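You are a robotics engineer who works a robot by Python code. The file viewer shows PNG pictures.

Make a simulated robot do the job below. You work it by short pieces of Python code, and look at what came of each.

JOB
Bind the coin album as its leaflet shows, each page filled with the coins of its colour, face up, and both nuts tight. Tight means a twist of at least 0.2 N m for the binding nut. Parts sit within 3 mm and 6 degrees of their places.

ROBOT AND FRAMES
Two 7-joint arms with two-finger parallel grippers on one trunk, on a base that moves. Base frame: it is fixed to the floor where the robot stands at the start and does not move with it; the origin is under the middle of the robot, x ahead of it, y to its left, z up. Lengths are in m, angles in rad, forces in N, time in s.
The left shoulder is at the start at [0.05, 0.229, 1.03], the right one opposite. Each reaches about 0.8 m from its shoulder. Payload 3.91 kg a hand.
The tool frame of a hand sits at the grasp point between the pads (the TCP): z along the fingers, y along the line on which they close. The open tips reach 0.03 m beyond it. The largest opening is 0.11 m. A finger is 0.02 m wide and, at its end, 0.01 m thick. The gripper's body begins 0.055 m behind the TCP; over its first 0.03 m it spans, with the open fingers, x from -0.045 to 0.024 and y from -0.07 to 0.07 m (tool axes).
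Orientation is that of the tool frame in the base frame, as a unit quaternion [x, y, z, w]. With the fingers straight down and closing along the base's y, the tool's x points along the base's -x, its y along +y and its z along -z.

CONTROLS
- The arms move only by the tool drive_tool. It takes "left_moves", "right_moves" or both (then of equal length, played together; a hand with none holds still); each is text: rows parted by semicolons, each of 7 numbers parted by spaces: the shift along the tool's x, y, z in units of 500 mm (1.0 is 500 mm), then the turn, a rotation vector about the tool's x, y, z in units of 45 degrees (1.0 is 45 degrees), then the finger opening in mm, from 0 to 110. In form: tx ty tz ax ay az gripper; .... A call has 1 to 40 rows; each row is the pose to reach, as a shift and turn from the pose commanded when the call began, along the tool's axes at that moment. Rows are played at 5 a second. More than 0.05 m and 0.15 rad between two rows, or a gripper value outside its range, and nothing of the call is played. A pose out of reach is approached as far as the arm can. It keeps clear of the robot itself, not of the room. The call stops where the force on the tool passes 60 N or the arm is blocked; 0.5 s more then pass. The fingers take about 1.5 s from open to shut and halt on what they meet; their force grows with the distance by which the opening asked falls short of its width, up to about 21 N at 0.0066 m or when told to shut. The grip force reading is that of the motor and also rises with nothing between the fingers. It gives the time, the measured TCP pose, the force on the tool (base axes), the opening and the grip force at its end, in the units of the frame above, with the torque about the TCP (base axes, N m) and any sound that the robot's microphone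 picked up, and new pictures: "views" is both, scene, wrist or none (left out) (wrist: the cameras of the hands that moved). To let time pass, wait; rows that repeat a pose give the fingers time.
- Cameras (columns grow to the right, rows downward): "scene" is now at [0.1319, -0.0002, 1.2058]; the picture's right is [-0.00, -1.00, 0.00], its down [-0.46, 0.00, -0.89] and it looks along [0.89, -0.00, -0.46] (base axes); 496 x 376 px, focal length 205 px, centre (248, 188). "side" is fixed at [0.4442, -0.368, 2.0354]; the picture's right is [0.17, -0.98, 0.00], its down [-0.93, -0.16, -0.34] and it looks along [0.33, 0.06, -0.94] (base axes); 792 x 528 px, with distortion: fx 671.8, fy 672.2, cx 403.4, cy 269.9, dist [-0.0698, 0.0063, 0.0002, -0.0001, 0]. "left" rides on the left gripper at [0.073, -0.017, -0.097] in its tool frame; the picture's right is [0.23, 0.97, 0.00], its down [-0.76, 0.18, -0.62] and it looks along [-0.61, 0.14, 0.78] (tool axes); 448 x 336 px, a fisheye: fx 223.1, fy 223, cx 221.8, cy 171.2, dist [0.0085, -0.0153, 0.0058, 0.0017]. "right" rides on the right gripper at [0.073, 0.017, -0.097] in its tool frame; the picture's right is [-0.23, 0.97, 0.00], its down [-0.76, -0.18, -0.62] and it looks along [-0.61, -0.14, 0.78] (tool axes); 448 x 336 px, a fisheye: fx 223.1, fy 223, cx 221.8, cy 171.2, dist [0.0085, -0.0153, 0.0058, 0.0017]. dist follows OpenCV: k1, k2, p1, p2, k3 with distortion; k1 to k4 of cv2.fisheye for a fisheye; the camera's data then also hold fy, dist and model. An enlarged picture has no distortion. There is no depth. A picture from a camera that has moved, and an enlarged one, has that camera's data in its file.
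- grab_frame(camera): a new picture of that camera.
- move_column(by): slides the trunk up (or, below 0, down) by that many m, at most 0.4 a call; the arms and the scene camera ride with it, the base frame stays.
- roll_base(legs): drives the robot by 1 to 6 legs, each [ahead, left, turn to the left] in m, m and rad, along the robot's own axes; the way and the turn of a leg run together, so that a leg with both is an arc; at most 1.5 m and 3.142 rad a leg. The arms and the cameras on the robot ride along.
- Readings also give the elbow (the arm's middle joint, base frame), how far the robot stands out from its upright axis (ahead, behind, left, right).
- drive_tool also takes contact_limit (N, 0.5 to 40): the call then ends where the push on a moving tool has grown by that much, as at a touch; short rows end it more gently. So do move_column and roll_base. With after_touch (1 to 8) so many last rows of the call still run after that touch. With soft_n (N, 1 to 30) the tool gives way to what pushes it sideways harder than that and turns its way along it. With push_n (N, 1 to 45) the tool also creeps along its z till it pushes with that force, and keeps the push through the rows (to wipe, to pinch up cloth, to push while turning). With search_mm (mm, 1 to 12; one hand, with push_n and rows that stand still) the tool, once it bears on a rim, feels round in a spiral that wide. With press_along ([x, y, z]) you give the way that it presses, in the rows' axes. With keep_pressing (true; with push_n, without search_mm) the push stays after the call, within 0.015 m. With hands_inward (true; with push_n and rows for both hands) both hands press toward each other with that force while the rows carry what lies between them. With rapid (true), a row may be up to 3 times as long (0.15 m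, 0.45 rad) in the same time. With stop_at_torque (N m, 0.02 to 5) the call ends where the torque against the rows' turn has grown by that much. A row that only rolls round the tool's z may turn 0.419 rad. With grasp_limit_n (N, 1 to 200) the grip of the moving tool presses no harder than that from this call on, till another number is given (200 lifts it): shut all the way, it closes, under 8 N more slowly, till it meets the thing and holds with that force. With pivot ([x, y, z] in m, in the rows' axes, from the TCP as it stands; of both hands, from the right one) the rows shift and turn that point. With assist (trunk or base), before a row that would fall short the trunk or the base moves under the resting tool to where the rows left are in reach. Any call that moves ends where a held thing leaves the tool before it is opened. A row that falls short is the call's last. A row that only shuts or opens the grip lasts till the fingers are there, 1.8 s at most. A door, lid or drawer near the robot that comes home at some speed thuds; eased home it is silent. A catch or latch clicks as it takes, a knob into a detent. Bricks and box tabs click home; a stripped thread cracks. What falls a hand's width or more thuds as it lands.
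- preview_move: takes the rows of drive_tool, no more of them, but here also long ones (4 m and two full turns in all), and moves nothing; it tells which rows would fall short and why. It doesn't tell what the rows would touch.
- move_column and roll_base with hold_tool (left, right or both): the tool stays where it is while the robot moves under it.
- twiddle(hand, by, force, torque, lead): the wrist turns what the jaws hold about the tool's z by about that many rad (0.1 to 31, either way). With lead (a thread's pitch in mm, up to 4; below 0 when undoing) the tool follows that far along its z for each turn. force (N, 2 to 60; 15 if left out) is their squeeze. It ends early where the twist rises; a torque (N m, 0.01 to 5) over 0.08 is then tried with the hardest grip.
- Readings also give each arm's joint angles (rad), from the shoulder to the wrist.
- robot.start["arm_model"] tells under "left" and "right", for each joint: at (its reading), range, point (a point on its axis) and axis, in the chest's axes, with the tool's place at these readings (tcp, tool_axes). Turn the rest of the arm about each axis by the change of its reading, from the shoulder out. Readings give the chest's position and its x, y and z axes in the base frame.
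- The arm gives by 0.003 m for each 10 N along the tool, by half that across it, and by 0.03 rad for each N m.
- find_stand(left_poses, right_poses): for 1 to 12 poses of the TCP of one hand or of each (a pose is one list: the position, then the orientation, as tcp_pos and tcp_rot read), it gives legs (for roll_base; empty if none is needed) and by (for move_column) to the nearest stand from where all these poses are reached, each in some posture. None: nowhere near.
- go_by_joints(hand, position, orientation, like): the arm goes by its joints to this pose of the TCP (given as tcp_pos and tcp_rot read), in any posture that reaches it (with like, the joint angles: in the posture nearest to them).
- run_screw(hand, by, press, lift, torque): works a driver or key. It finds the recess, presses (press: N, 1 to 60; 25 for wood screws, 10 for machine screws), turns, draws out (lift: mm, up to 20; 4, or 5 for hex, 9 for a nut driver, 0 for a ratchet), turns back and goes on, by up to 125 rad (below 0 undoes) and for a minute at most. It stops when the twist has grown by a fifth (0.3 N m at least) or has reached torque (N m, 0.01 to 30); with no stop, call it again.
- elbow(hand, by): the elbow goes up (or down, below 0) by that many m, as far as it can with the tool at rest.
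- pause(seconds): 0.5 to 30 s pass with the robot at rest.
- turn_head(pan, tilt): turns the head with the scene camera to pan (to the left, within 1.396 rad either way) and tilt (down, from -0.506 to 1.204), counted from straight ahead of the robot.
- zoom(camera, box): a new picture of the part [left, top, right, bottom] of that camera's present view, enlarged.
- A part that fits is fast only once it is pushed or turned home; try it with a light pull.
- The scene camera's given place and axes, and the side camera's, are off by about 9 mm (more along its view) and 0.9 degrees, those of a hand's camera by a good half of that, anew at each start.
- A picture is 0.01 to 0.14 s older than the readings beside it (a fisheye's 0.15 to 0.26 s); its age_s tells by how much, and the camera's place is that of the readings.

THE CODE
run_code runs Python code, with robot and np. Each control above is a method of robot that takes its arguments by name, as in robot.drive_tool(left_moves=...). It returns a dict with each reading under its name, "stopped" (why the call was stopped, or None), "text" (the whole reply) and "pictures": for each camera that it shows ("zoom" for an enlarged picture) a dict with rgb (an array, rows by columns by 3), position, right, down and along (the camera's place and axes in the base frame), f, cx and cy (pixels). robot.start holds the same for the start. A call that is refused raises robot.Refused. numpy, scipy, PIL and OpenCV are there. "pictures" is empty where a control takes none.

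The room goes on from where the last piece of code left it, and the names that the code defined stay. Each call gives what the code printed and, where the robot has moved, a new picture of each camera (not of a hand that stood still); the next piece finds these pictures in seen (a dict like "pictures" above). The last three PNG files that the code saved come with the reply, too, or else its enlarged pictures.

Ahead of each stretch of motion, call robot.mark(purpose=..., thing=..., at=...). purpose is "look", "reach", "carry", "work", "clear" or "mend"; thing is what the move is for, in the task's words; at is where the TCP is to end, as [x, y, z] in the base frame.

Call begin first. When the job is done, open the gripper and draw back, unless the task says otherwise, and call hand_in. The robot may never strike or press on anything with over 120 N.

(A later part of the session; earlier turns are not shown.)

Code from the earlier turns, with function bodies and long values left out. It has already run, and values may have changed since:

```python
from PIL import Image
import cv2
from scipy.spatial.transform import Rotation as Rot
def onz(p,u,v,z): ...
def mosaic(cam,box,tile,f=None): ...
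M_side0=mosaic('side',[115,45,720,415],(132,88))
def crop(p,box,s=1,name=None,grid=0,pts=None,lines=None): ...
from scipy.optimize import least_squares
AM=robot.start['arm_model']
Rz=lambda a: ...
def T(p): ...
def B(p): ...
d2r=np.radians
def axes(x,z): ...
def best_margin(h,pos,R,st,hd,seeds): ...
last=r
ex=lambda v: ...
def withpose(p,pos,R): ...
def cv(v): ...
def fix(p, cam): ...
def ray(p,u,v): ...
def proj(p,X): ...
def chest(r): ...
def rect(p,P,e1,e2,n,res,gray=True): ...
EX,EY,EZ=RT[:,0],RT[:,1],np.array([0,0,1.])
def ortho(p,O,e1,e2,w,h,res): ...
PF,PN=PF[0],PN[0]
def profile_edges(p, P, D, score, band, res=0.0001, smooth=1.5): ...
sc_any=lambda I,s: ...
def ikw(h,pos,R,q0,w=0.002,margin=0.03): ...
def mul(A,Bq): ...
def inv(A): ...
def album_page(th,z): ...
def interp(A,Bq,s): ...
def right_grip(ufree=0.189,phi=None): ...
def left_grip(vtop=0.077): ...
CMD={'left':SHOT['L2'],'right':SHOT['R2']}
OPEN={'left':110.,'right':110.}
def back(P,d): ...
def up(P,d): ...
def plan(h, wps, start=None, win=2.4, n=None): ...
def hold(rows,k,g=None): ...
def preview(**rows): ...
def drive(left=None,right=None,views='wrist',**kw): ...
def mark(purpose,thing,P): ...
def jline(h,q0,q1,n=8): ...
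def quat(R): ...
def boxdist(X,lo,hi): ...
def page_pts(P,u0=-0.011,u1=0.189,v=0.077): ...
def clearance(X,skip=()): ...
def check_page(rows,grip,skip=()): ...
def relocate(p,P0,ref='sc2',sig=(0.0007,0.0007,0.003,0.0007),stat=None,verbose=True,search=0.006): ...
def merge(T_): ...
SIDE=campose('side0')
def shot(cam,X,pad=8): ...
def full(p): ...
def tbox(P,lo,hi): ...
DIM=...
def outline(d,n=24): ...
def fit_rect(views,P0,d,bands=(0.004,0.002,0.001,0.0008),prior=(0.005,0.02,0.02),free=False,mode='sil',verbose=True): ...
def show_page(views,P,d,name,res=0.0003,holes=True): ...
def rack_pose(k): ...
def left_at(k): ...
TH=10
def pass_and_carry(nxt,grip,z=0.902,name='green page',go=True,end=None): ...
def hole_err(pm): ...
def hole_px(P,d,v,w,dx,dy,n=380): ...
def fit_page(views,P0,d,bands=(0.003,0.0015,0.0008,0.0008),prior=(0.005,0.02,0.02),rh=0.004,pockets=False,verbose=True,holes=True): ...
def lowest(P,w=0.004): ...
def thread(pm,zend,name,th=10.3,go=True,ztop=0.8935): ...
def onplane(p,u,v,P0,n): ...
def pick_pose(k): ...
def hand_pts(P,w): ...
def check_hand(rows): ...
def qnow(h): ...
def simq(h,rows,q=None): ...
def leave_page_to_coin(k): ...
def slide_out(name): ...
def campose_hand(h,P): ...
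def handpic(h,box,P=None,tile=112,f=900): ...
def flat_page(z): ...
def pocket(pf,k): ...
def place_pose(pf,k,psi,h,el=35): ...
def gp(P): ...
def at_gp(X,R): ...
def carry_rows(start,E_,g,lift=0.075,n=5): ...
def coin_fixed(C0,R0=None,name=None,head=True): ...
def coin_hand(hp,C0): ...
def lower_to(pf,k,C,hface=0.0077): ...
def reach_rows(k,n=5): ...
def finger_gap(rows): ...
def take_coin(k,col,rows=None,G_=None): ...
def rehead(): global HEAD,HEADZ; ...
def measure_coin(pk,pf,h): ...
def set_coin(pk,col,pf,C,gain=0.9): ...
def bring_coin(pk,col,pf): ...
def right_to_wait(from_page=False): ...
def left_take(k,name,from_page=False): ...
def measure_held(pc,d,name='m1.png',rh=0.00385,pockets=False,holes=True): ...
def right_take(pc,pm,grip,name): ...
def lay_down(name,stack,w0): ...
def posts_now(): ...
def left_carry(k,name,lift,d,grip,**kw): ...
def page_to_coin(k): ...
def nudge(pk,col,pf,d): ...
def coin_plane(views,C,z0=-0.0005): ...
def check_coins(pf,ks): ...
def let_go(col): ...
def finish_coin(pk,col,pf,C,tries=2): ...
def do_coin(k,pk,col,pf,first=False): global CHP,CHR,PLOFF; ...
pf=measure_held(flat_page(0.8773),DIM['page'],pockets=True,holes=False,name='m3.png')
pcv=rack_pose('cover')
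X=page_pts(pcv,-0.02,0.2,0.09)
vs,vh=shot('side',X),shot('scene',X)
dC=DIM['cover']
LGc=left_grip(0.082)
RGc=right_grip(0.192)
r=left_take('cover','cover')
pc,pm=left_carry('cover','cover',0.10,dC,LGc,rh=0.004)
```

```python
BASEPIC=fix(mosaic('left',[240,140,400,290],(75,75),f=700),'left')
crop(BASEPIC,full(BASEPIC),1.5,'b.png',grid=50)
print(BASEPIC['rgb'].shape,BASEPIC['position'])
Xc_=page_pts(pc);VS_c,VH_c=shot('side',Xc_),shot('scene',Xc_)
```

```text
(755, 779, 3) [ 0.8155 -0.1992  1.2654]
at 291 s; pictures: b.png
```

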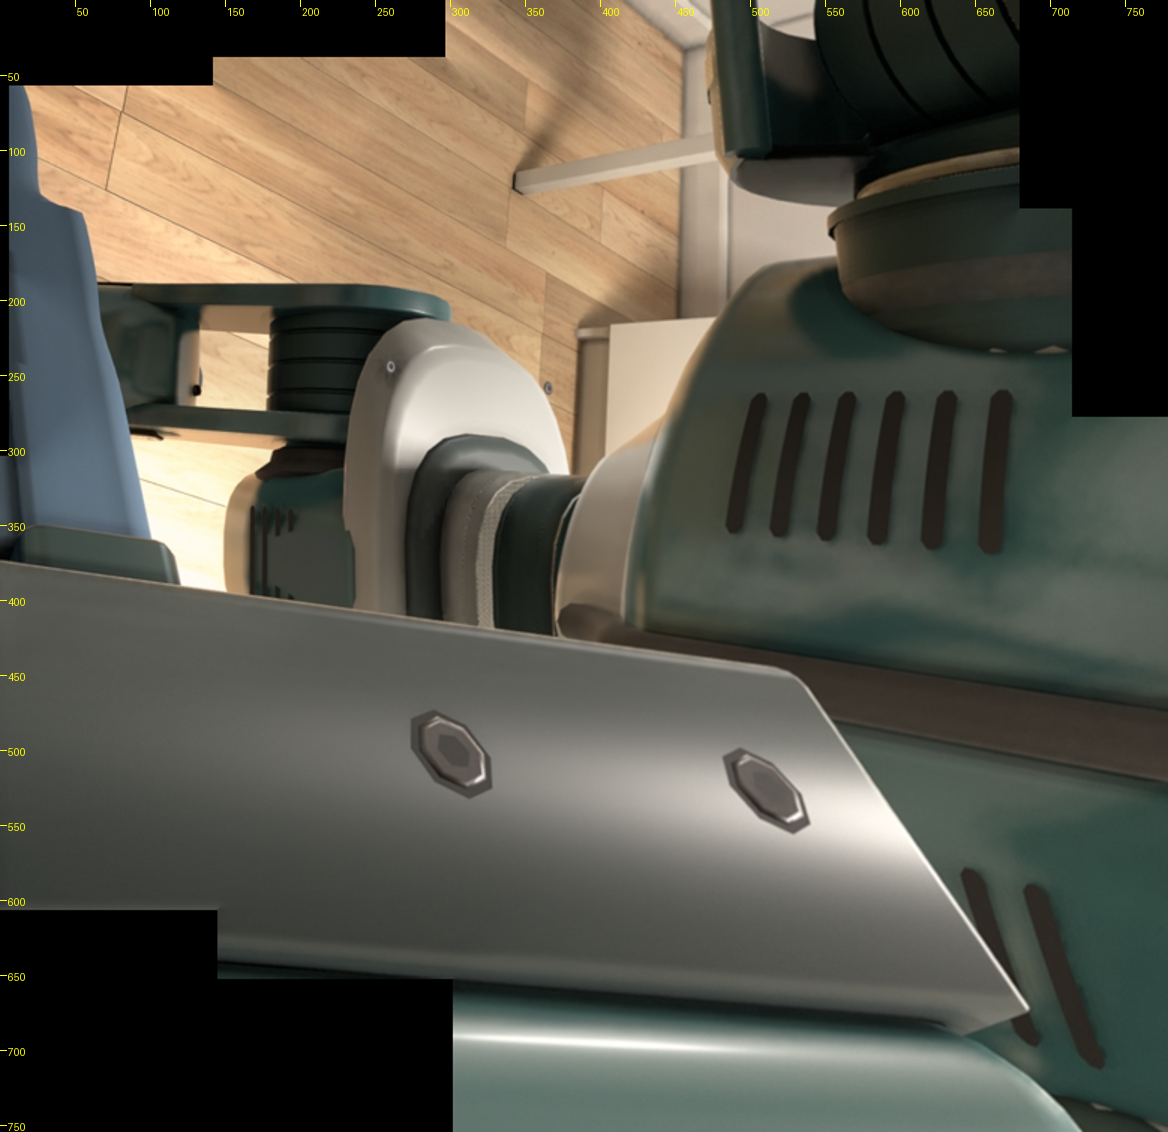

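```python
def lab_pts(L,n=14):
    u0,u1,v0,v1=L;P=[];N=[];K=[]
    for u in np.linspace(u0+0.004,u1-0.004,n): P+=[(u,v0),(u,v1)];N+=[(0,-1),(0,1)];K+=[2,3]
    for v in np.linspace(v0+0.004,v1-0.004,n): P+=[(u0,v),(u1,v)];N+=[(-1,0),(1,0)];K+=[0,1]
    return np.c_[P,np.full(len(P),0.002)],np.c_[N,np.zeros(len(N))],np.array(K)
L0=[0.048,0.158,-0.0155,0.0448]
for nm,v in(('head',VH_c),('side',VS_c)):
    Pm,Nm,K=lab_pts(L0);E,st=profile_edges(v,pm[0]+Pm@pm[1].T,Nm@pm[1].T,sc_any,0.002);Q=(E-pm[0])@pm[1]
    print(nm,'label',[round(float(np.median(Q[K==k,0 if k<2 else 1]))*1e3,2) for k in range(4)])
    Pm,Nm=outline(dC);Pm[:,2]=0.002;E,st=profile_edges(v,pm[0]+Pm@pm[1].T,Nm@pm[1].T,sc_any,0.002);Q=(E-pm[0])@pm[1]
    print(nm,'outline',[round(float(np.median(Q[Nm[:,a]*s>0.9,a]))*1e3,2) for a in(0,1) for s in(-1,1)],'cam in page',np.round((np.array(v['position'])-pm[0])@pm[1],3))
    for w in(0.045,-0.045):
        an=np.linspace(0,2*np.pi,48,endpoint=False);D=np.stack([np.cos(an),np.sin(an),0*an],1);Pm=np.array([0.0003,w+0.0005,0.002])+0.0038*D
        E,st=profile_edges(v,pm[0]+Pm@pm[1].T,D@pm[1].T,sc_any,0.0006);Q=(E-pm[0])@pm[1]
        s=least_squares(lambda x:np.linalg.norm(Q[:,:2]-x[:2],axis=1)-x[2],[0,w,0.0038],loss='cauchy',f_scale=0.0001)
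        print('  hole',np.round(s.x*1e3,2))
ims=[]
for v in(VH_c,VS_c):
    for w in(0.045,-0.045):
        I=ortho(v,pm[0]+pm[1]@[-0.007,w+0.007,0.002],pm[1][:,0],-pm[1][:,1],0.014,0.014,0.00004).astype(float)
        I=np.clip((I/255)**0.6*400-60,0,255).astype(np.uint8);I[175,:]=255;I[:,175]=255;ims.append(I)
Image.fromarray(np.concatenate(ims,1)).save('h.png')
```

```text
head label [47.91, 158.15, -15.11, 45.11]
head outline [-16.08, 192.07, -81.05, 81.32] cam in page [0.07  0.101 0.401]
  hole [ 0.34 45.53  3.47]
  hole [ -0.07 -44.71   3.76]
side label [48.22, 158.41, -14.96, 45.25]
side outline [-15.75, 193.49, -80.86, 81.68] cam in page [0.368 0.737 0.62 ]
  hole [ 0.44 45.72  3.76]
  hole [  0.12 -44.52   3.74]
at 291 s; pictures: h.png
```

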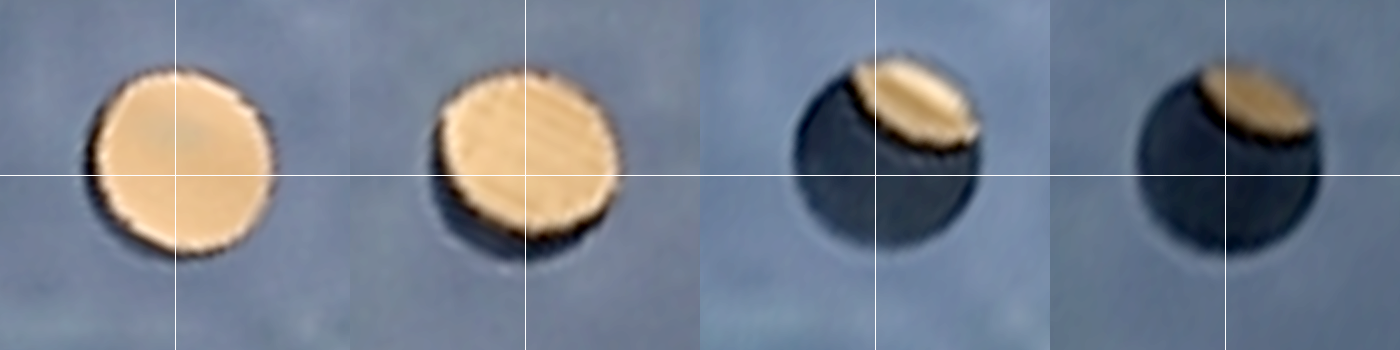

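```python
LAB=[0.04795,0.15815,-0.0155,0.0447]
def fit_cover(views,P0,bands=(0.004,0.002,0.001,0.0008),prior=(0.005,0.012,0.03),holes=True):
    P=P0;d=dC
    for it,band in enumerate(bands):
        data=[]
        for p in views:
            o=np.array(p['position']);oc=(o-P[0])@P[1];Pm,Nm=outline(d);Pm[:,2]=0.002;Pm[:,1]-=0.0003*np.abs(Nm[:,1]);Pm[:,0]-=0.0001;wt=np.full(len(Pm),0.4)
            for u,w in ([(0,0.045),(0,-0.045)] if holes and it>1 else []):
                a0=np.arctan2(oc[1]-w,oc[0]-u);an=a0+np.linspace(-1.3,1.3,13);D=np.stack([np.cos(an),np.sin(an),0*an],1)
                Pm=np.r_[Pm,np.array([u,w,0.002])+0.00375*D];Nm=np.r_[Nm,-D];wt=np.r_[wt,np.full(len(an),0.5)]
            vd=oc-Pm;wall=(vd*Nm).sum(1)/np.abs(vd[:,2])*d['t'];keep=wall<0.0001;Pm,Nm,wt=Pm[keep],Nm[keep],wt[keep]
            Pl,Nl,K=lab_pts(LAB,20);nl=len(Pl);Pm=np.r_[Pm,Pl];Nm=np.r_[Nm,Nl];wt=np.r_[wt,np.full(nl,1.0)]
            Xw=P[0]+Pm@P[1].T;Nw=Nm@P[1].T
            E,st=profile_edges(p,Xw,Nw,sc_any,band);m=st>0.06*np.percentile(st[-nl:],70);m[-nl:]=st[-nl:]>0.4*np.percentile(st[-nl:],70)
            dd=E-o;dist=np.linalg.norm(dd,axis=1);dd/=dist[:,None];nn=np.cross(dd,np.cross(P[1][:,2],Nw));nn/=np.linalg.norm(nn,axis=1)[:,None]
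            data.append((o,nn[m],(wt*p['f']/dist)[m],Pm[m]))
        def f(x):
            Pp=(P[0]+x[:3],P[1]@ex(x[3:6]));out=[((Pp[0]+Q@Pp[1].T-o)*nn).sum(1)*w for o,nn,w,Q in data]
            rv=Rot.from_matrix(P0[1].T@Pp[1]).as_rotvec()
            return np.concatenate(out+[0.5*(Pp[0]-P0[0])/prior[0],0.5*rv/[prior[1],prior[1],prior[2]]])
        s=least_squares(f,np.zeros(6),loss='cauchy',f_scale=0.4,x_scale=[1e-3]*3+[1e-2]*3);P=(P[0]+s.x[:3],P[1]@ex(s.x[3:6]))
    e=np.abs(s.fun[:-6]);print('fit px %.2f inl %.2f'%(np.median(e),(e<0.6).mean()),'shift(page axes) mm',np.round((P[0]-P0[0])@P0[1]*1e3,2),'mrad',np.round(Rot.from_matrix(P0[1].T@P[1]).as_rotvec()*1e3,1))
    return P
def measure_cover(pc,name='m1.png',holes=True):
    X=page_pts(pc,-0.016,0.192,0.081);rehead();vs,vh=shot('side',X),shot('scene',X)
    pm=fit_cover([vh,vs],pc,holes=holes);show_page([vh,vs],pm,dC,name);return pm
pm=fit_cover([VH_c,VS_c],pm)
r=right_take(pc,pm,RGc,'cover')
```

```text
fit px 0.13 inl 0.98 shift(page axes) mm [ 0.11  0.45 -0.21] mrad [-1.4 -0.  -1.3]
right: at [ 0.6903 -0.5618  1.1192] off mm [-0.1 -0.4  0.4] mrad [ 0.5  2.3 -0.1] F [0.3 0.7 0.3] w 0.0034 grip 20.7 q [ 1.27  1.25 -1.37  1.73 -0.    1.   -1.33] elbow [ 0.45 -0.92  1.13]
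t 293.3 stopped None chest [0.2951, -0.377, 1.1603] []
left F [-1.0423 -0.0601 -0.6   ]
at 293 s; pictures: scene, right, side
```

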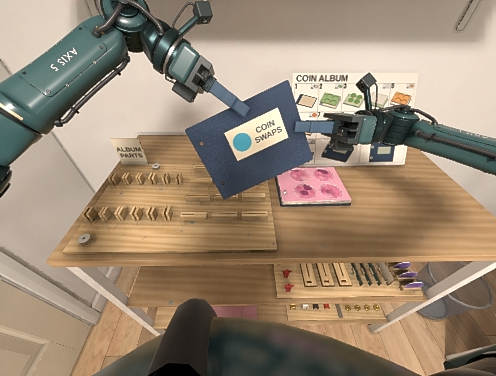

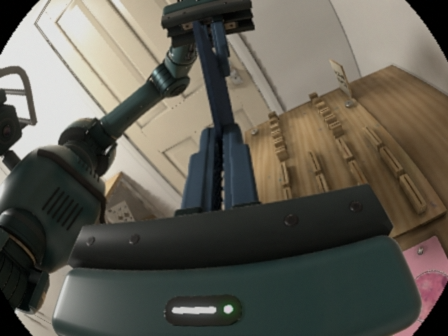

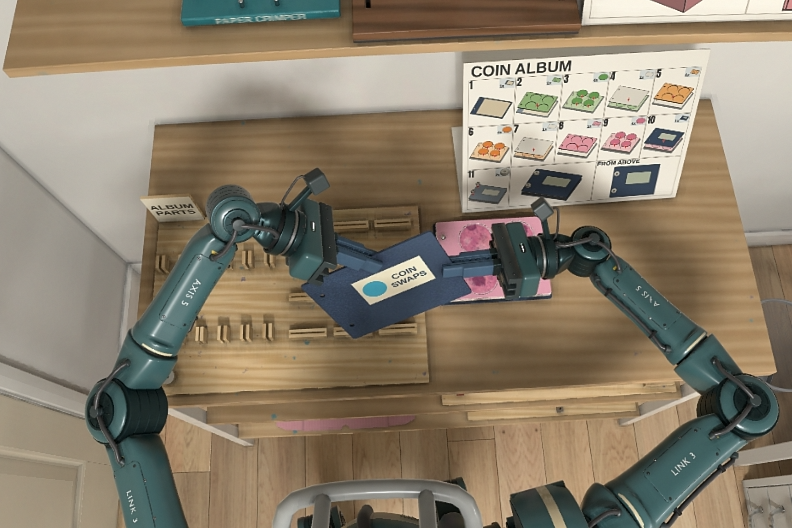

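```python
rehead()
N1=B(np.array([0.602,-0.0527,0.8805]));N2=B(np.array([0.87,-0.15,0.8805]))
vN1=shot('scene',np.array([N1]),20);vN2=shot('scene',np.array([N2]),20)
a=crop(vN1,full(vN1),1.5,None,grid=50,pts=proj(vN1,N1));b=crop(vN2,full(vN2),1.5,None,grid=50,pts=proj(vN2,N2))
W_=Image.new('RGB',(a.width+b.width,max(a.height,b.height)));W_.paste(a,(0,0));W_.paste(b,(a.width,0));W_.save('n.png')
vb=withpose(mosaic('side',[250,420,620,528],(132,88),f=2000),*SIDE);crop(vb,full(vb),1.3,'b.png',grid=50)
vr=fix(mosaic('right',[0,120,190,336],(75,75),f=500),'right');crop(vr,full(vr),1.0,'r.png',grid=50)
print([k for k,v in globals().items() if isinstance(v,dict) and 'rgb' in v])
print(robot.start['text'][:1500])
```

```text
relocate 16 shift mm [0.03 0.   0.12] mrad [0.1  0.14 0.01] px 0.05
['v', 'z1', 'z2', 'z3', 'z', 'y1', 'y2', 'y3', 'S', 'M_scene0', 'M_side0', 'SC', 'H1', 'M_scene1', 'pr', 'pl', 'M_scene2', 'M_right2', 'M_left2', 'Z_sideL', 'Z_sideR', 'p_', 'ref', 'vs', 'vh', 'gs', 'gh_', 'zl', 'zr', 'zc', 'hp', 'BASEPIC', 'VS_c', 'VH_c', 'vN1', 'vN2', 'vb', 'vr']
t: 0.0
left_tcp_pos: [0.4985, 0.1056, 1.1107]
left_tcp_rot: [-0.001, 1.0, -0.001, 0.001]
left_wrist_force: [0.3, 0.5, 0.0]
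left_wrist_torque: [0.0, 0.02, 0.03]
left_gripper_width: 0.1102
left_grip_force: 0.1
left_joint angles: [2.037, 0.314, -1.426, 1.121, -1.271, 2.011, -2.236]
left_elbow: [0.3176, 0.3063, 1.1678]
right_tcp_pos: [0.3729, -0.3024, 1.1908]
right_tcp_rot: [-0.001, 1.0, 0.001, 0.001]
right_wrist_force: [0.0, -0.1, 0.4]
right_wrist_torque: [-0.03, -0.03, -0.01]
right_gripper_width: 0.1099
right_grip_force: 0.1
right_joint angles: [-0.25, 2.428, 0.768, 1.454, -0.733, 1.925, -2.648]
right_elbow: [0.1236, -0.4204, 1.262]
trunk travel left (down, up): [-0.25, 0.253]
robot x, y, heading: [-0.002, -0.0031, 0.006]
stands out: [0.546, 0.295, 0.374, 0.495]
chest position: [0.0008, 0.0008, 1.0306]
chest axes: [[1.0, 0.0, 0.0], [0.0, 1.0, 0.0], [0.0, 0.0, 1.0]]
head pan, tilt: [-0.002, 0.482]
at 293 s; pictures: n.png, b.png, r.png
```

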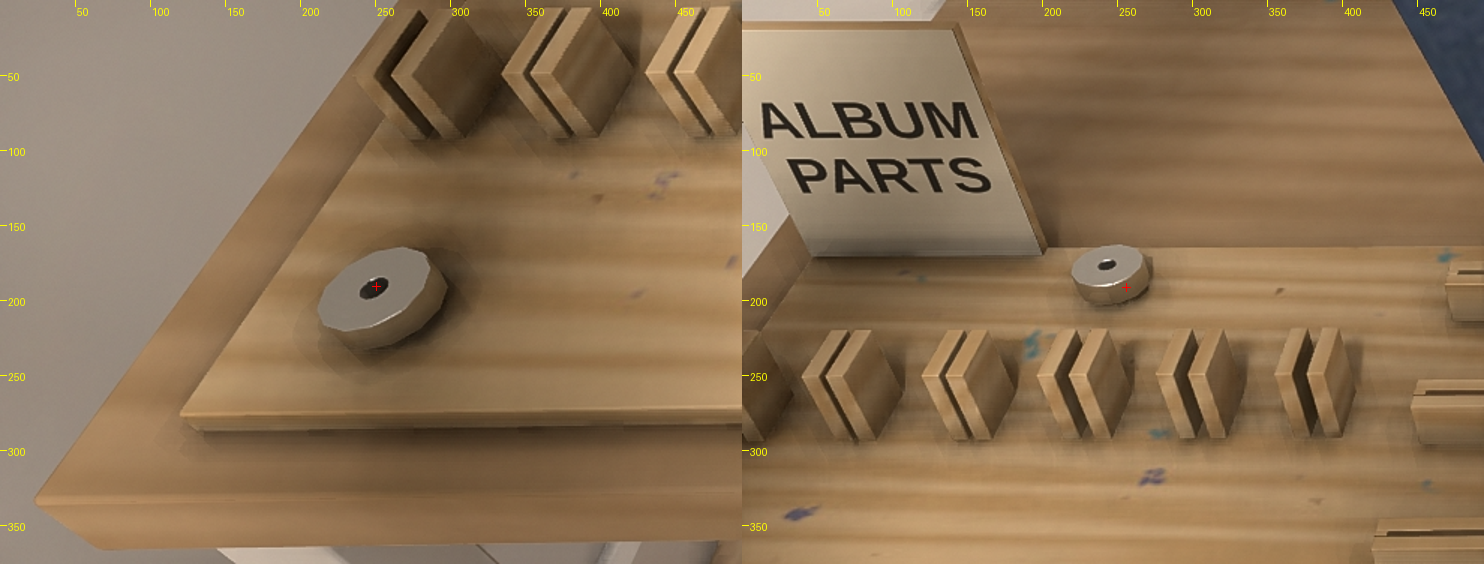

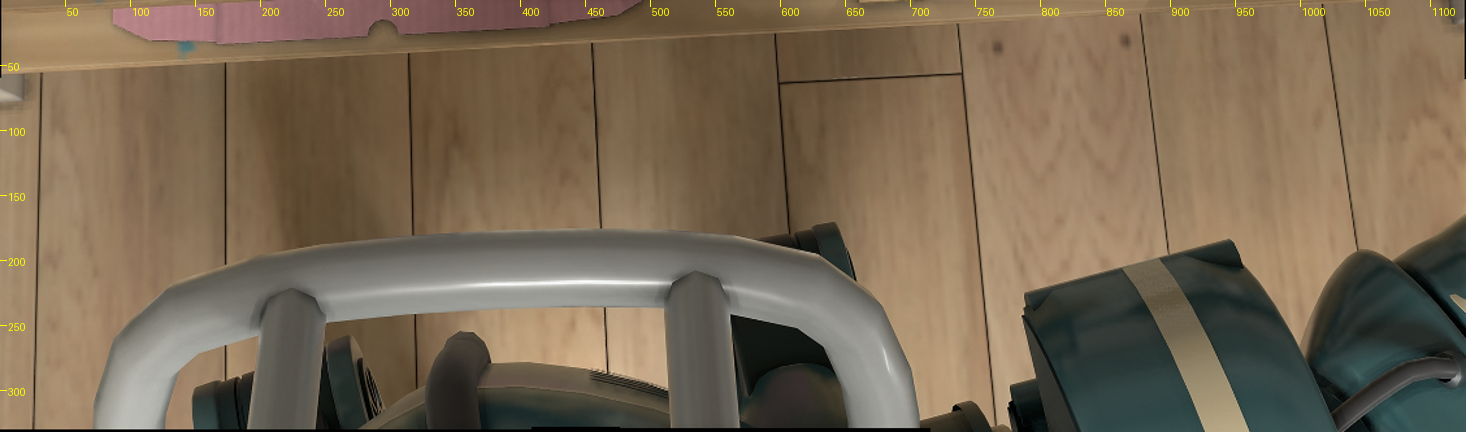

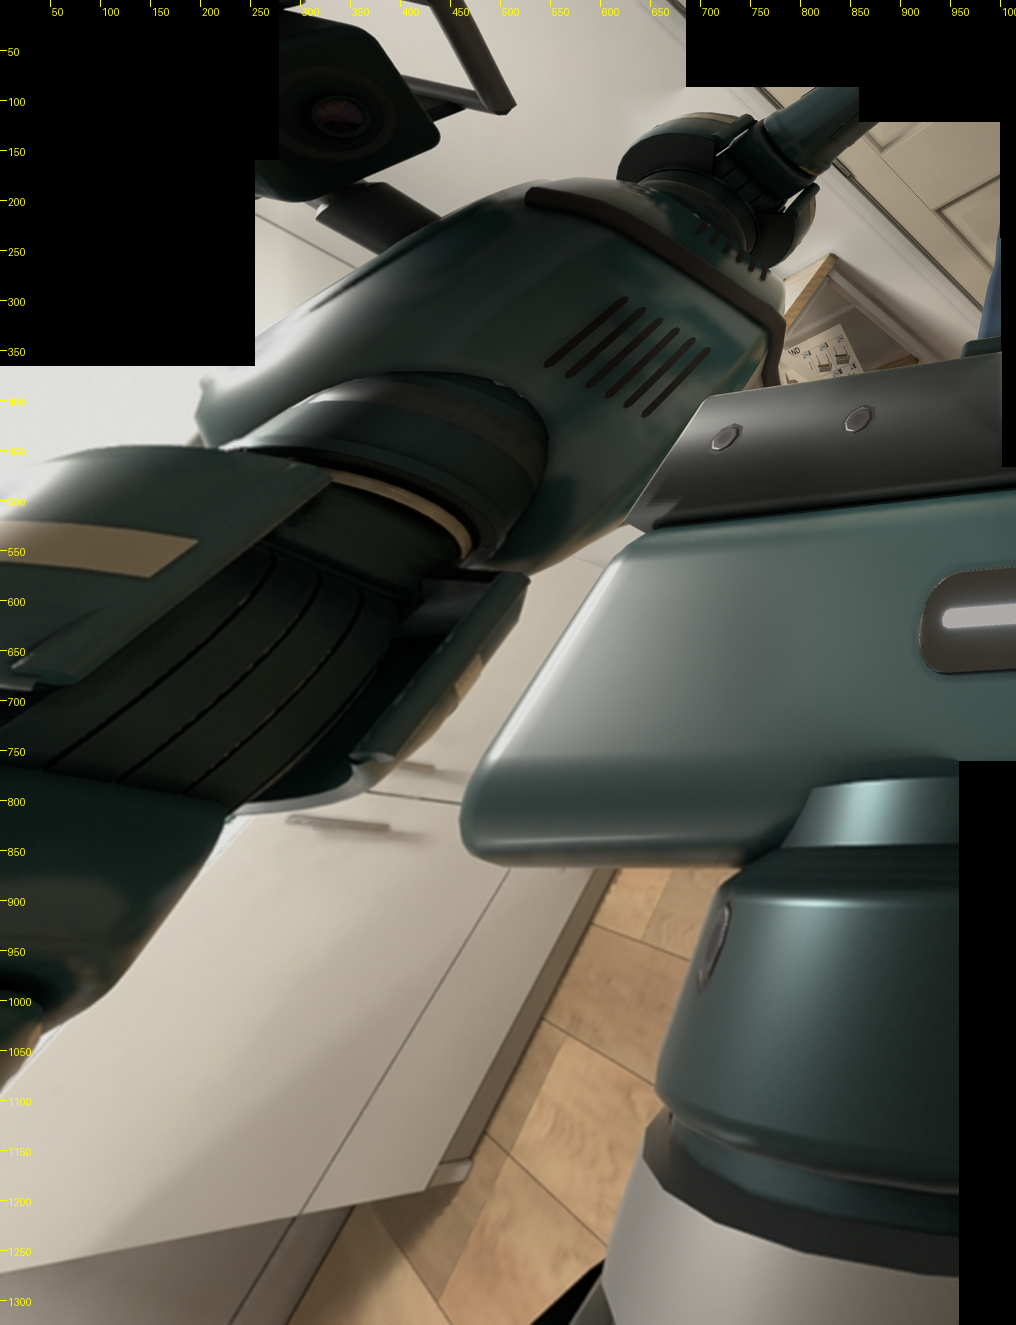

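```python
RP=np.array([0.2986,-0.3732,0]);RH=Rz(0.418)
rob=lambda X:np.round((X-RP)@RH,3)
for nm,uv in(('R knee outer',(643,171)),('R knee inner',(560,185)),('L knee outer',(148,296)),('L knee inner',(268,258))):
    print(nm,[(z,rob(onz(vb,*uv,z))[:2].tolist(),np.round(T(onz(vb,*uv,z))[:2],3).tolist()) for z in(0.1,0.3,0.45,0.6)])
for nm,uv in(('thigh outer plate at finger',(68,190)),('hip outer',(295,200)),('thigh inner at finger',(88,282)),('hip inner',(230,290))):
    print(nm,[(z,rob(onz(BASEPIC,*uv,z))[:2].tolist()) for z in(0.1,0.3,0.45,0.6,0.75)])
print('shelf edge',[(z,np.round(T(onz(vb,400,37,z))[:2],3).tolist()) for z in(0.1,0.2,0.3,0.45)])
print(onz(vN1,249,191,0.8805),T(onz(vN1,249,191,0.8805)),T(onz(vN2,243,176,0.8805)))
for nm in('M_side0','Z_sideL','S'):
    p=globals()[nm];print(nm,p['rgb'].shape,p['f'])
ps=withpose(M_side0,*SIDE);N2=onz(vN2,243,176,0.8805)
ims=[cv2.resize(rect(p,N,-EY,-EX,300,0.0002,gray=False)[0],(450,450)) for N,vv in((N1,vN1),(N2,vN2)) for p in(ps,vv)]
Image.fromarray(np.concatenate(ims,1)).save('n.png')
```

```text
R knee outer [(0.1, [0.196, -0.223], [0.438, -0.616]), (0.3, [0.191, -0.206], [0.429, -0.6]), (0.45, [0.186, -0.194], [0.423, -0.589]), (0.6, [0.182, -0.181], [0.416, -0.577])]
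R knee inner [(0.1, [0.203, -0.146], [0.43, -0.538]), (0.3, [0.197, -0.137], [0.422, -0.531]), (0.45, [0.192, -0.13], [0.416, -0.525]), (0.6, [0.187, -0.123], [0.41, -0.519])]
L knee outer [(0.1, [0.2, 0.243], [0.356, -0.157]), (0.3, [0.194, 0.212], [0.356, -0.188]), (0.45, [0.189, 0.189], [0.356, -0.212]), (0.6, [0.185, 0.165], [0.355, -0.236])]
L knee inner [(0.1, [0.206, 0.13], [0.382, -0.267]), (0.3, [0.199, 0.111], [0.379, -0.287]), (0.45, [0.194, 0.096], [0.377, -0.302]), (0.6, [0.189, 0.081], [0.375, -0.318])]
thigh outer plate at finger [(0.1, [-0.427, -0.306]), (0.3, [-0.261, -0.262]), (0.45, [-0.136, -0.229]), (0.6, [-0.011, -0.196]), (0.75, [0.114, -0.164])]
hip outer [(0.1, [-1.227, -0.383]), (0.3, [-0.923, -0.326]), (0.45, [-0.695, -0.283]), (0.6, [-0.467, -0.241]), (0.75, [-0.24, -0.198])]
thigh inner at finger [(0.1, [-0.489, -0.113]), (0.3, [-0.312, -0.102]), (0.45, [-0.179, -0.094]), (0.6, [-0.046, -0.086]), (0.75, [0.087, -0.078])]
hip inner [(0.1, [-0.95, -0.123]), (0.3, [-0.694, -0.111]), (0.45, [-0.502, -0.102]), (0.6, [-0.309, -0.092]), (0.75, [-0.117, -0.083])]
shelf edge [(0.1, [0.573, -0.397]), (0.2, [0.561, -0.4]), (0.3, [0.55, -0.404]), (0.45, [0.533, -0.409])]
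[0.5976 0.0889 0.8805] [ 0.6019 -0.052   0.8805] [ 0.8844 -0.1386  0.8805]
M_side0 (2213, 3631, 3) 3931.55
Z_sideL (524, 792, 3) 3965.4
S (528, 792, 3) 671.8
at 293 s; pictures: n.png
```

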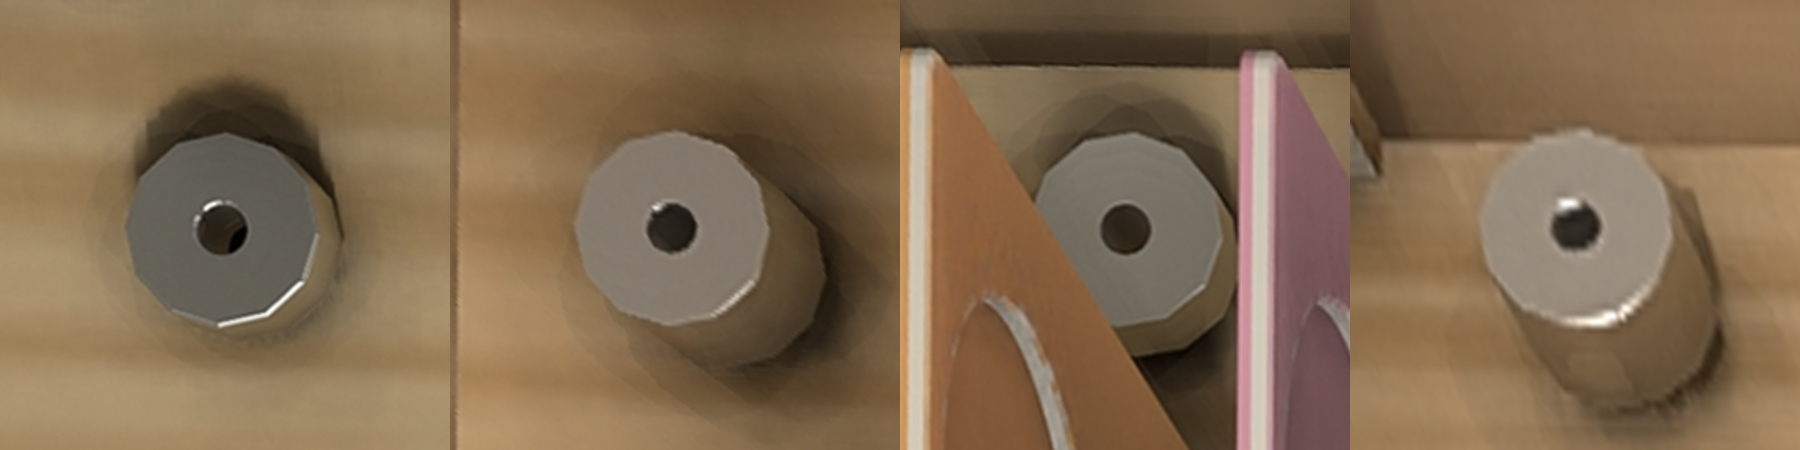

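```python
N1=B(np.array([0.6015,-0.0523,0.8805]));N2=B(np.array([0.8838,-0.1388,0.8805]))
print('sign foot right',T(onz(vN2,199,169,0.8687)),'left',T(onz(vN2,47,170,0.8687)))
o,d=ray(vN2,139,20);o,d=T(o),T(d);Xs=T(onz(vN2,199,169,0.8687))
for X in(Xs[0],Xs[0]+0.01,Xs[0]+0.02): print('top right if X',X,o+d*(X-o[0])/d[0])
uv=proj(ps,B(np.array([0.89,-0.10,0.89])))[0];crop(ps,[uv[0]-400,uv[1]-300,uv[0]+400,uv[1]+300],1.3,'s.png',grid=50)
print(np.round(AM['left']['range'],2).tolist(),np.round(AM['left']['point'],3).tolist())
CHP,CHR=chest(last)
def vert(yaw): # tool straight down, tool x at this angle in table axes
    a=d2r(yaw);return axes(B(np.array([np.cos(a),np.sin(a),0])),[0,0,-1])
for yaw in(-77.3,-47.3,-17.3,12.7,42.7,72.7):
    q,e=ikw('left',N1+[0,0,0.022],vert(yaw),qnow('left'));print(yaw,np.round(q,2),round(e,4))
seeds=[[1.52,0.22,-1.07,1.19,-1.04,1.42,-0.47],[1.6,0.6,-1.4,1.0,-1.5,1.8,0.3]]
res=[]
for X0 in(0.21,0.225,0.24):
  for Y0 in(-0.432,-0.47,-0.51,-0.55):
    for hd in(10,0,-10,-20,-30):
        knee=X0+0.195*np.cos(d2r(hd))+0.195*abs(np.sin(d2r(hd)))
        if knee>0.485: continue
        st=B(np.array([X0,Y0,1.16]));m=[best_margin('left',P,vert(0),st,hd+13.4,seeds) for P in(N2+[0,0,0.022],np.r_[PF[:2],0.915],np.r_[PN[:2],0.915])]
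        res.append((min(x[0] for x in m),X0,Y0,hd,round(knee,3),np.round([x[0] for x in m],2).tolist(),np.round([x[1] for x in m],3).tolist()))
for x in sorted(res,reverse=True)[:14]: print(x[1:])
```

```text
sign foot right [ 0.9073 -0.1028  0.8687] left [ 0.9077 -0.0147  0.8687]
top right if X 0.9072767235085379 [ 0.9073 -0.1029  0.9674]
top right if X 0.917276723508538 [ 0.9173 -0.0973  0.9616]
top right if X 0.927276723508538 [ 0.9273 -0.0917  0.9558]
[[-1.15, 2.97], [-0.4, 2.57], [-2.57, 2.57], [0.03, 2.51], [-2.86, 2.86], [-2.01, 2.01], [-3.0, 3.0]] [[0.05, 0.165, 0.0], [0.05, 0.229, 0.0], [0.129, 0.258, 0.04], [0.318, 0.306, 0.138], [0.384, 0.252, 0.184], [0.498, 0.106, 0.271], [0.498, 0.106, 0.216]]
-77.3 [ 1.32  1.02 -1.46  1.73 -1.71  1.49 -0.82] 0.0
-47.3 [ 1.31  1.02 -1.44  1.73 -1.72  1.5  -0.3 ] 0.0
-17.3 [ 1.29  1.02 -1.41  1.73 -1.73  1.51  0.22] 0.0
12.7 [ 1.27  1.02 -1.39  1.73 -1.74  1.52  0.74] 0.0
42.7 [ 1.25  1.02 -1.36  1.73 -1.75  1.53  1.26] 0.0001
72.7 [ 1.23  1.01 -1.33  1.73 -1.76  1.55  1.78] 0.0001
(0.225, -0.432, -20, np.float64(0.475), [0.55, 0.52, 0.49], [0.546, 0.584, 0.513])
(0.24, -0.51, -10, np.float64(0.466), [0.55, 0.51, 0.49], [0.58, 0.572, 0.495])
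(0.21, -0.47, -20, np.float64(0.46), [0.55, 0.53, 0.48], [0.568, 0.577, 0.502])
(0.225, -0.55, -10, np.float64(0.451), [0.55, 0.53, 0.48], [0.606, 0.569, 0.488])
(0.21, -0.55, -30, np.float64(0.476), [0.6, 0.48, 0.47], [0.572, 0.503, 0.421])
(0.225, -0.47, -20, np.float64(0.475), [0.56, 0.52, 0.47], [0.554, 0.564, 0.49])
(0.24, -0.55, -10, np.float64(0.466), [0.55, 0.52, 0.46], [0.592, 0.555, 0.475])
(0.21, -0.51, -20, np.float64(0.46), [0.55, 0.52, 0.46], [0.579, 0.558, 0.48])
(0.225, -0.51, -10, np.float64(0.451), [0.55, 0.46, 0.5], [0.594, 0.586, 0.508])
(0.21, -0.432, -30, np.float64(0.476), [0.6, 0.51, 0.46], [0.534, 0.556, 0.484])
(0.21, -0.51, -30, np.float64(0.476), [0.61, 0.49, 0.46], [0.557, 0.519, 0.44])
(0.21, -0.432, -20, np.float64(0.46), [0.55, 0.46, 0.5], [0.561, 0.597, 0.524])
(0.225, -0.51, -20, np.float64(0.475), [0.56, 0.51, 0.45], [0.565, 0.545, 0.467])
(0.21, -0.47, -30, np.float64(0.476), [0.6, 0.5, 0.45], [0.544, 0.537, 0.461])
at 293 s; pictures: s.png
```

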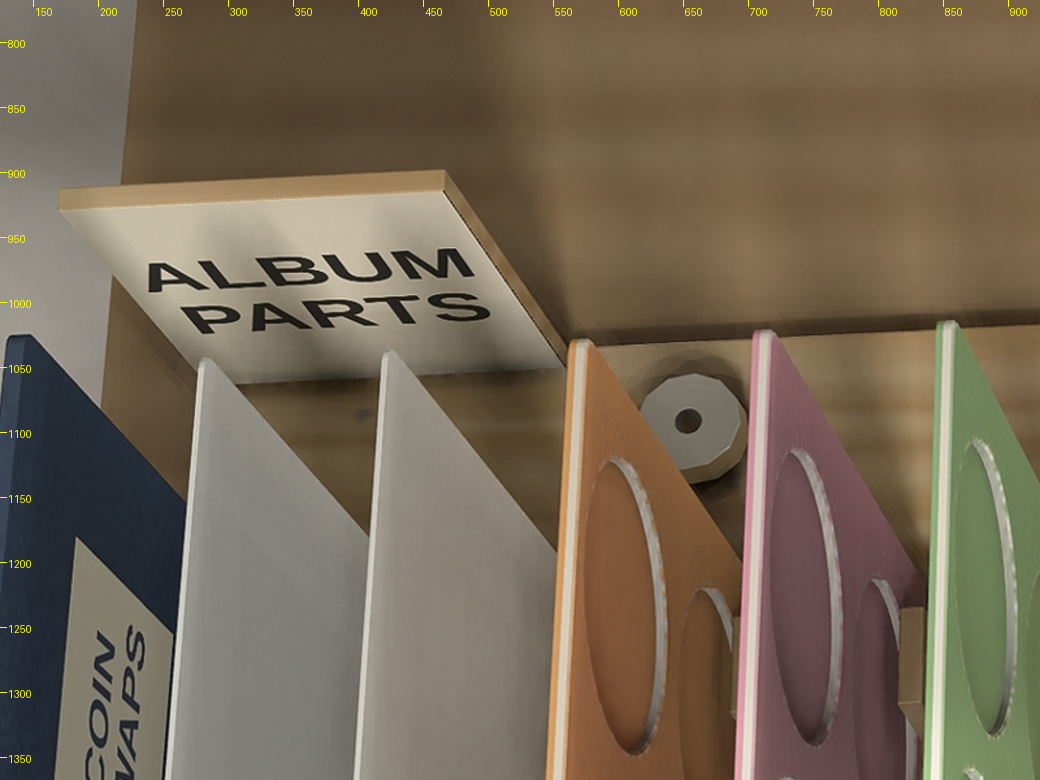

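```python
print('TH',TH)
GN1=(np.r_[N1[:2],0.9015],vert(12.7));Lw=up(GN1,0.055)
A=CMD['left'];mid=interp(back(A,0.05),Lw,0.55);mid=(mid[0]+[0,0,0.02],mid[1])
rl=[(A,12.),(A,22.)];keep=OPEN['left'];OPEN['left']=22.
rl+=plan('left',[(back(A,0.05),24,0.12),(mid,34,0.2),(Lw,42,0.18)]);OPEN['left']=keep
pre=mul(album_page(TH,0.901),RGc);pre2=up(pre,0.07)
rr=[(CMD['right'],0)]*4+plan('right',[(pre2,0,0.18,0.55),(up(pre,0.02),0,0.12),(pre,0,0.05)])
print(len(rl),len(rr),check_page(rr,RGc),'left tip min z',min((P[0]+0.03*P[1][:,2])[2] for P,g in rl),lowest(pre))
# distance of the left hand from the moving cover
n=max(len(rl),len(rr));rl2,rr2=hold(rl,n-len(rl)),hold(rr,n-len(rr));gr=mul(inv(pm),CMD['right']);dm=[]
for (Pl,g),(Pr,_) in zip(rl2,rr2):
    C=mul(Pr,inv(gr));b_,f_=hand_pts(Pl,g/1000);Q=(np.r_[b_,f_]-C[0])@C[1];dm.append(boxdist(Q,[-0.016,-0.081,-0.002],[0.192,0.081,0.002]).min())
print(np.round(dm,3));pv=preview(left=rl2,right=rr2);print(pv,np.round(simq('left',rl2)[-1],2))
if pv.startswith('every') and min(dm[2:])>0.005:
    mark('carry','front cover',pre);r=drive(left=rl,right=rr)
    pc=mul(CMD['right'],inv(gr));pm=measure_cover(pc);hole_err(pm)
```

```text
TH 10
20 23 {'coins': 0.042, 'leaflet': 0.042, 'table': 0.039} left tip min z 0.9265 {'body': np.float64(0.0254), 'tip': np.float64(0.0584), 'fing': np.float64(0.0593), 'box': np.float64(0.0659)}
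[0.004 0.009 0.009 0.009 0.01  0.019 0.023 0.048 0.092 0.139 0.18  0.22  0.26  0.298 0.335 0.373 0.403 0.428 0.444 0.452 0.454 0.455 0.456]
every row is in reach [ 1.47  1.04 -1.49  1.75 -1.62  1.58  0.75  0.  ]
left: at [ 0.6022 -0.0529  0.9584] off mm [ 0.7 -0.6  1.9] mrad [-1.7 -1.2 -0.6] F [-1.2  0.8 -0.3] w 0.0414 grip 0.1 q [ 1.52  1.04 -1.53  1.76 -1.6   1.56  0.76] elbow [0.33 0.08 1.15]
right: at [ 0.7768 -0.7572  0.9365] off mm [-0.1 -2.1  0.6] mrad [-5.1 -1.   0.6] F [ 0.1 -0.  -0.8] w 0.0033 grip 21.1 q [ 1.11  1.3  -1.63  1.2   0.18  1.05 -0.58] elbow [ 0.43 -0.92  1.11]
t 298.7 stopped None chest [0.2968, -0.3773, 1.1597] []
relocate 38 shift mm [-0.03 -0.07 -1.64] mrad [-0.14 -0.05  0.14] px 0.02
fit px 0.10 inl 0.97 shift(page axes) mm [ 0.54 -0.61 -2.93] mrad [ -3.  -17.8   1.5]
far hole - post top (table axes, mm) [-1.02 -0.7   8.1 ]
near hole - post top (table axes, mm) [-1.53 -1.19  8.5 ]
tilt deg 10.75 roll deg 0.04
at 299 s; pictures: scene, right, left, side, m1.png
```

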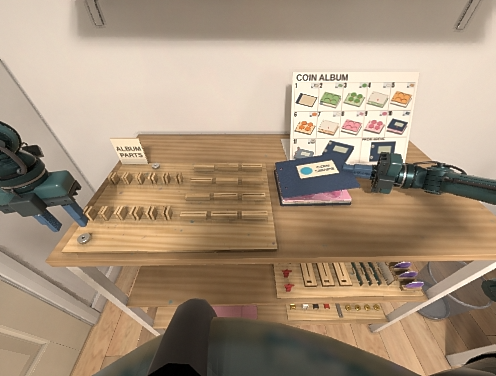

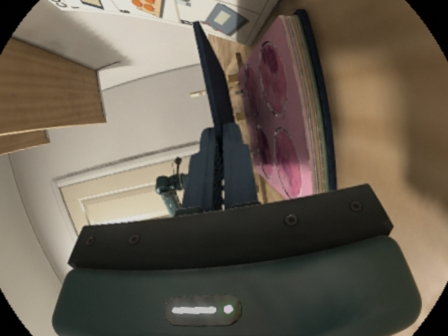

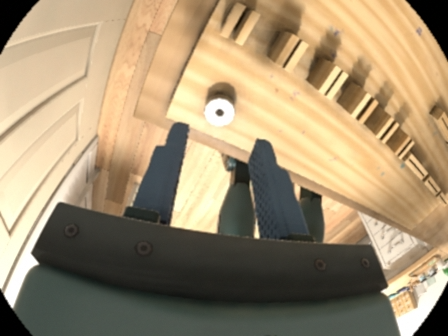

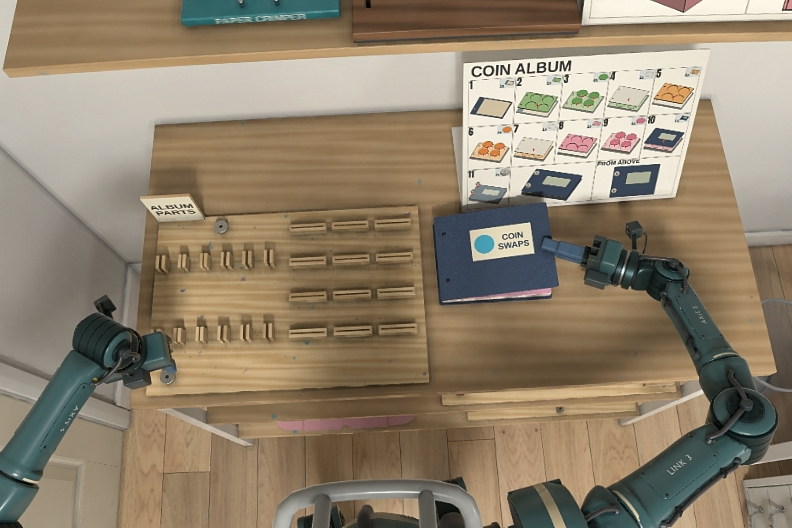

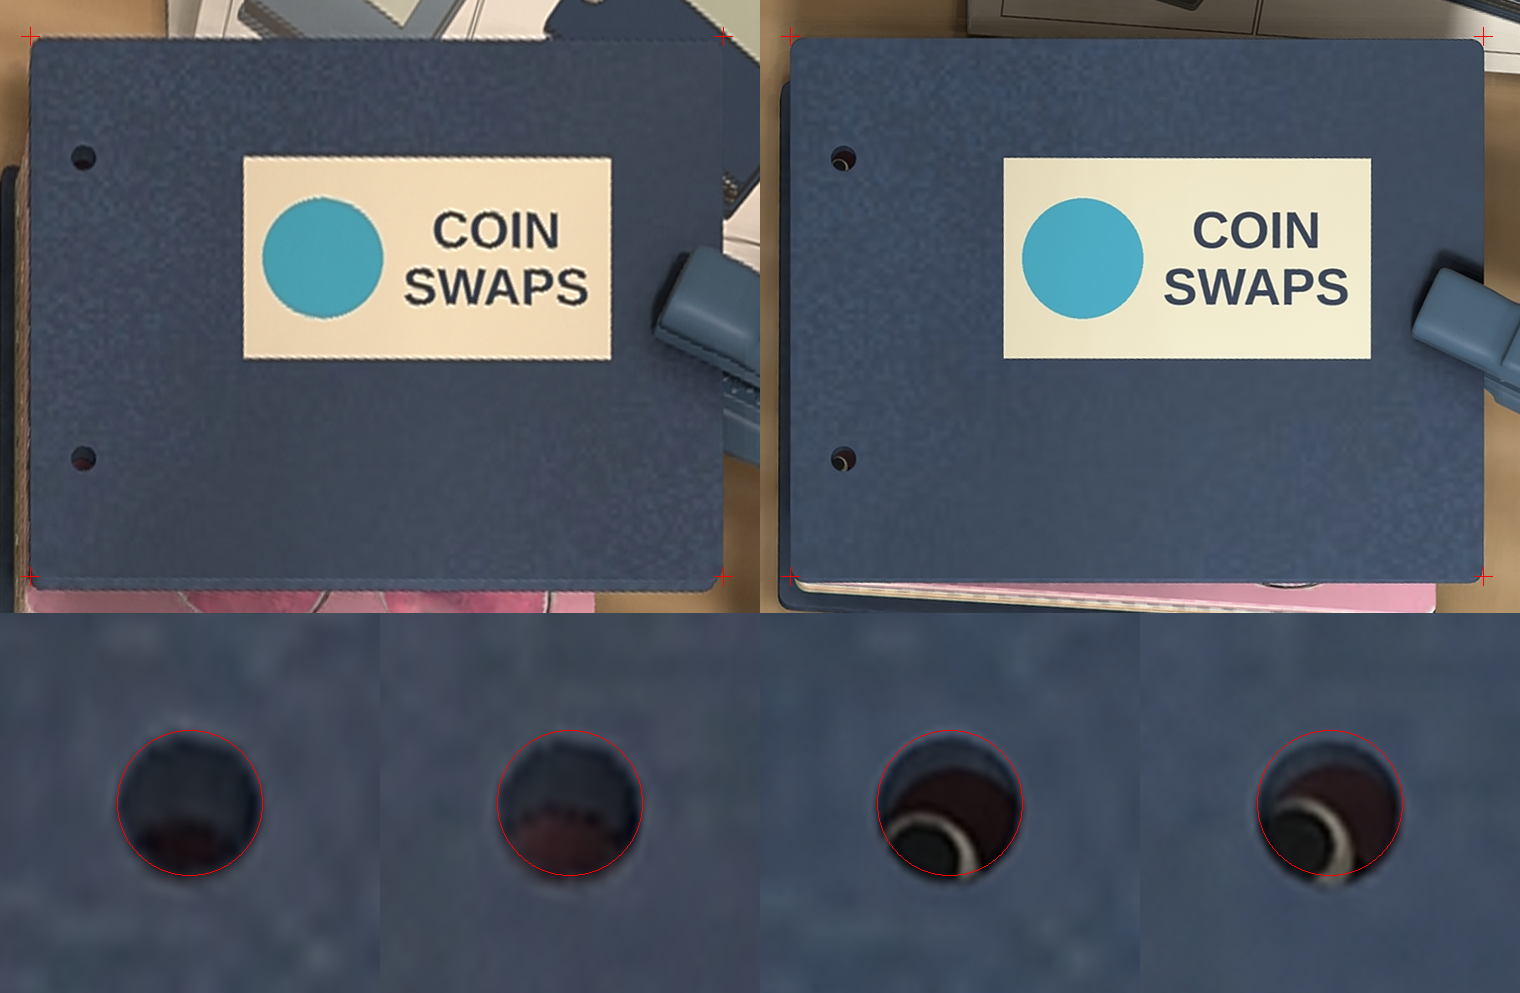

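```python
pm2=(pm[0]+pm[1]@[0,-0.00025,0],pm[1])
g_=mul(inv(pm2),CMD['right'])
for th in(9.5,9.8,10.3): print(th,lowest(mul(album_page(th,0.8845),g_)))
r,gC=thread(pm2,0.8845,'front cover',th=9.8,ztop=0.8945)
pc=mul(CMD['right'],inv(gC));pm=measure_cover(pc,holes=False);hole_err(pm);posts_now()
```

```text
9.5 {'body': np.float64(0.0059), 'tip': np.float64(0.0405), 'fing': np.float64(0.041), 'box': np.float64(0.0468)}
9.8 {'body': np.float64(0.0072), 'tip': np.float64(0.0414), 'fing': np.float64(0.042), 'box': np.float64(0.048)}
10.3 {'body': np.float64(0.0094), 'tip': np.float64(0.0429), 'fing': np.float64(0.0437), 'box': np.float64(0.05)}
8 {'body': np.float64(0.0072), 'tip': np.float64(0.0414), 'fing': np.float64(0.042), 'box': np.float64(0.048)}
right: at [ 0.7784 -0.7552  0.9184] off mm [ 1.  -0.5 -0.1] mrad [-3.   0.4 -1.3] F [-0.3 -0.9 -0.1] w 0.0033 grip 21.4 q [ 1.06  1.26 -1.62  1.16  0.22  1.07 -0.62] elbow [ 0.44 -0.92  1.1 ]
t 301.0 stopped None chest [0.2969, -0.3773, 1.1597] []
relocate 39 shift mm [ 0.01 -0.05 -0.1 ] mrad [ 0.05 -0.06 -0.07] px 0.02
fit px 0.08 inl 1.00 shift(page axes) mm [-0.67  0.49  0.07] mrad [-3.8  3.8 -0.9]
far hole - post top (table axes, mm) [ 0.75  0.6  -6.3 ]
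near hole - post top (table axes, mm) [ 0.24  0.74 -5.51]
tilt deg 9.58 roll deg -0.20
post tops moved (X,Y mm, score): [[3.0, 0.6, 0.19], [2.9, -1.4, 0.2]]
at 301 s; pictures: scene, right, side, m1.png
```

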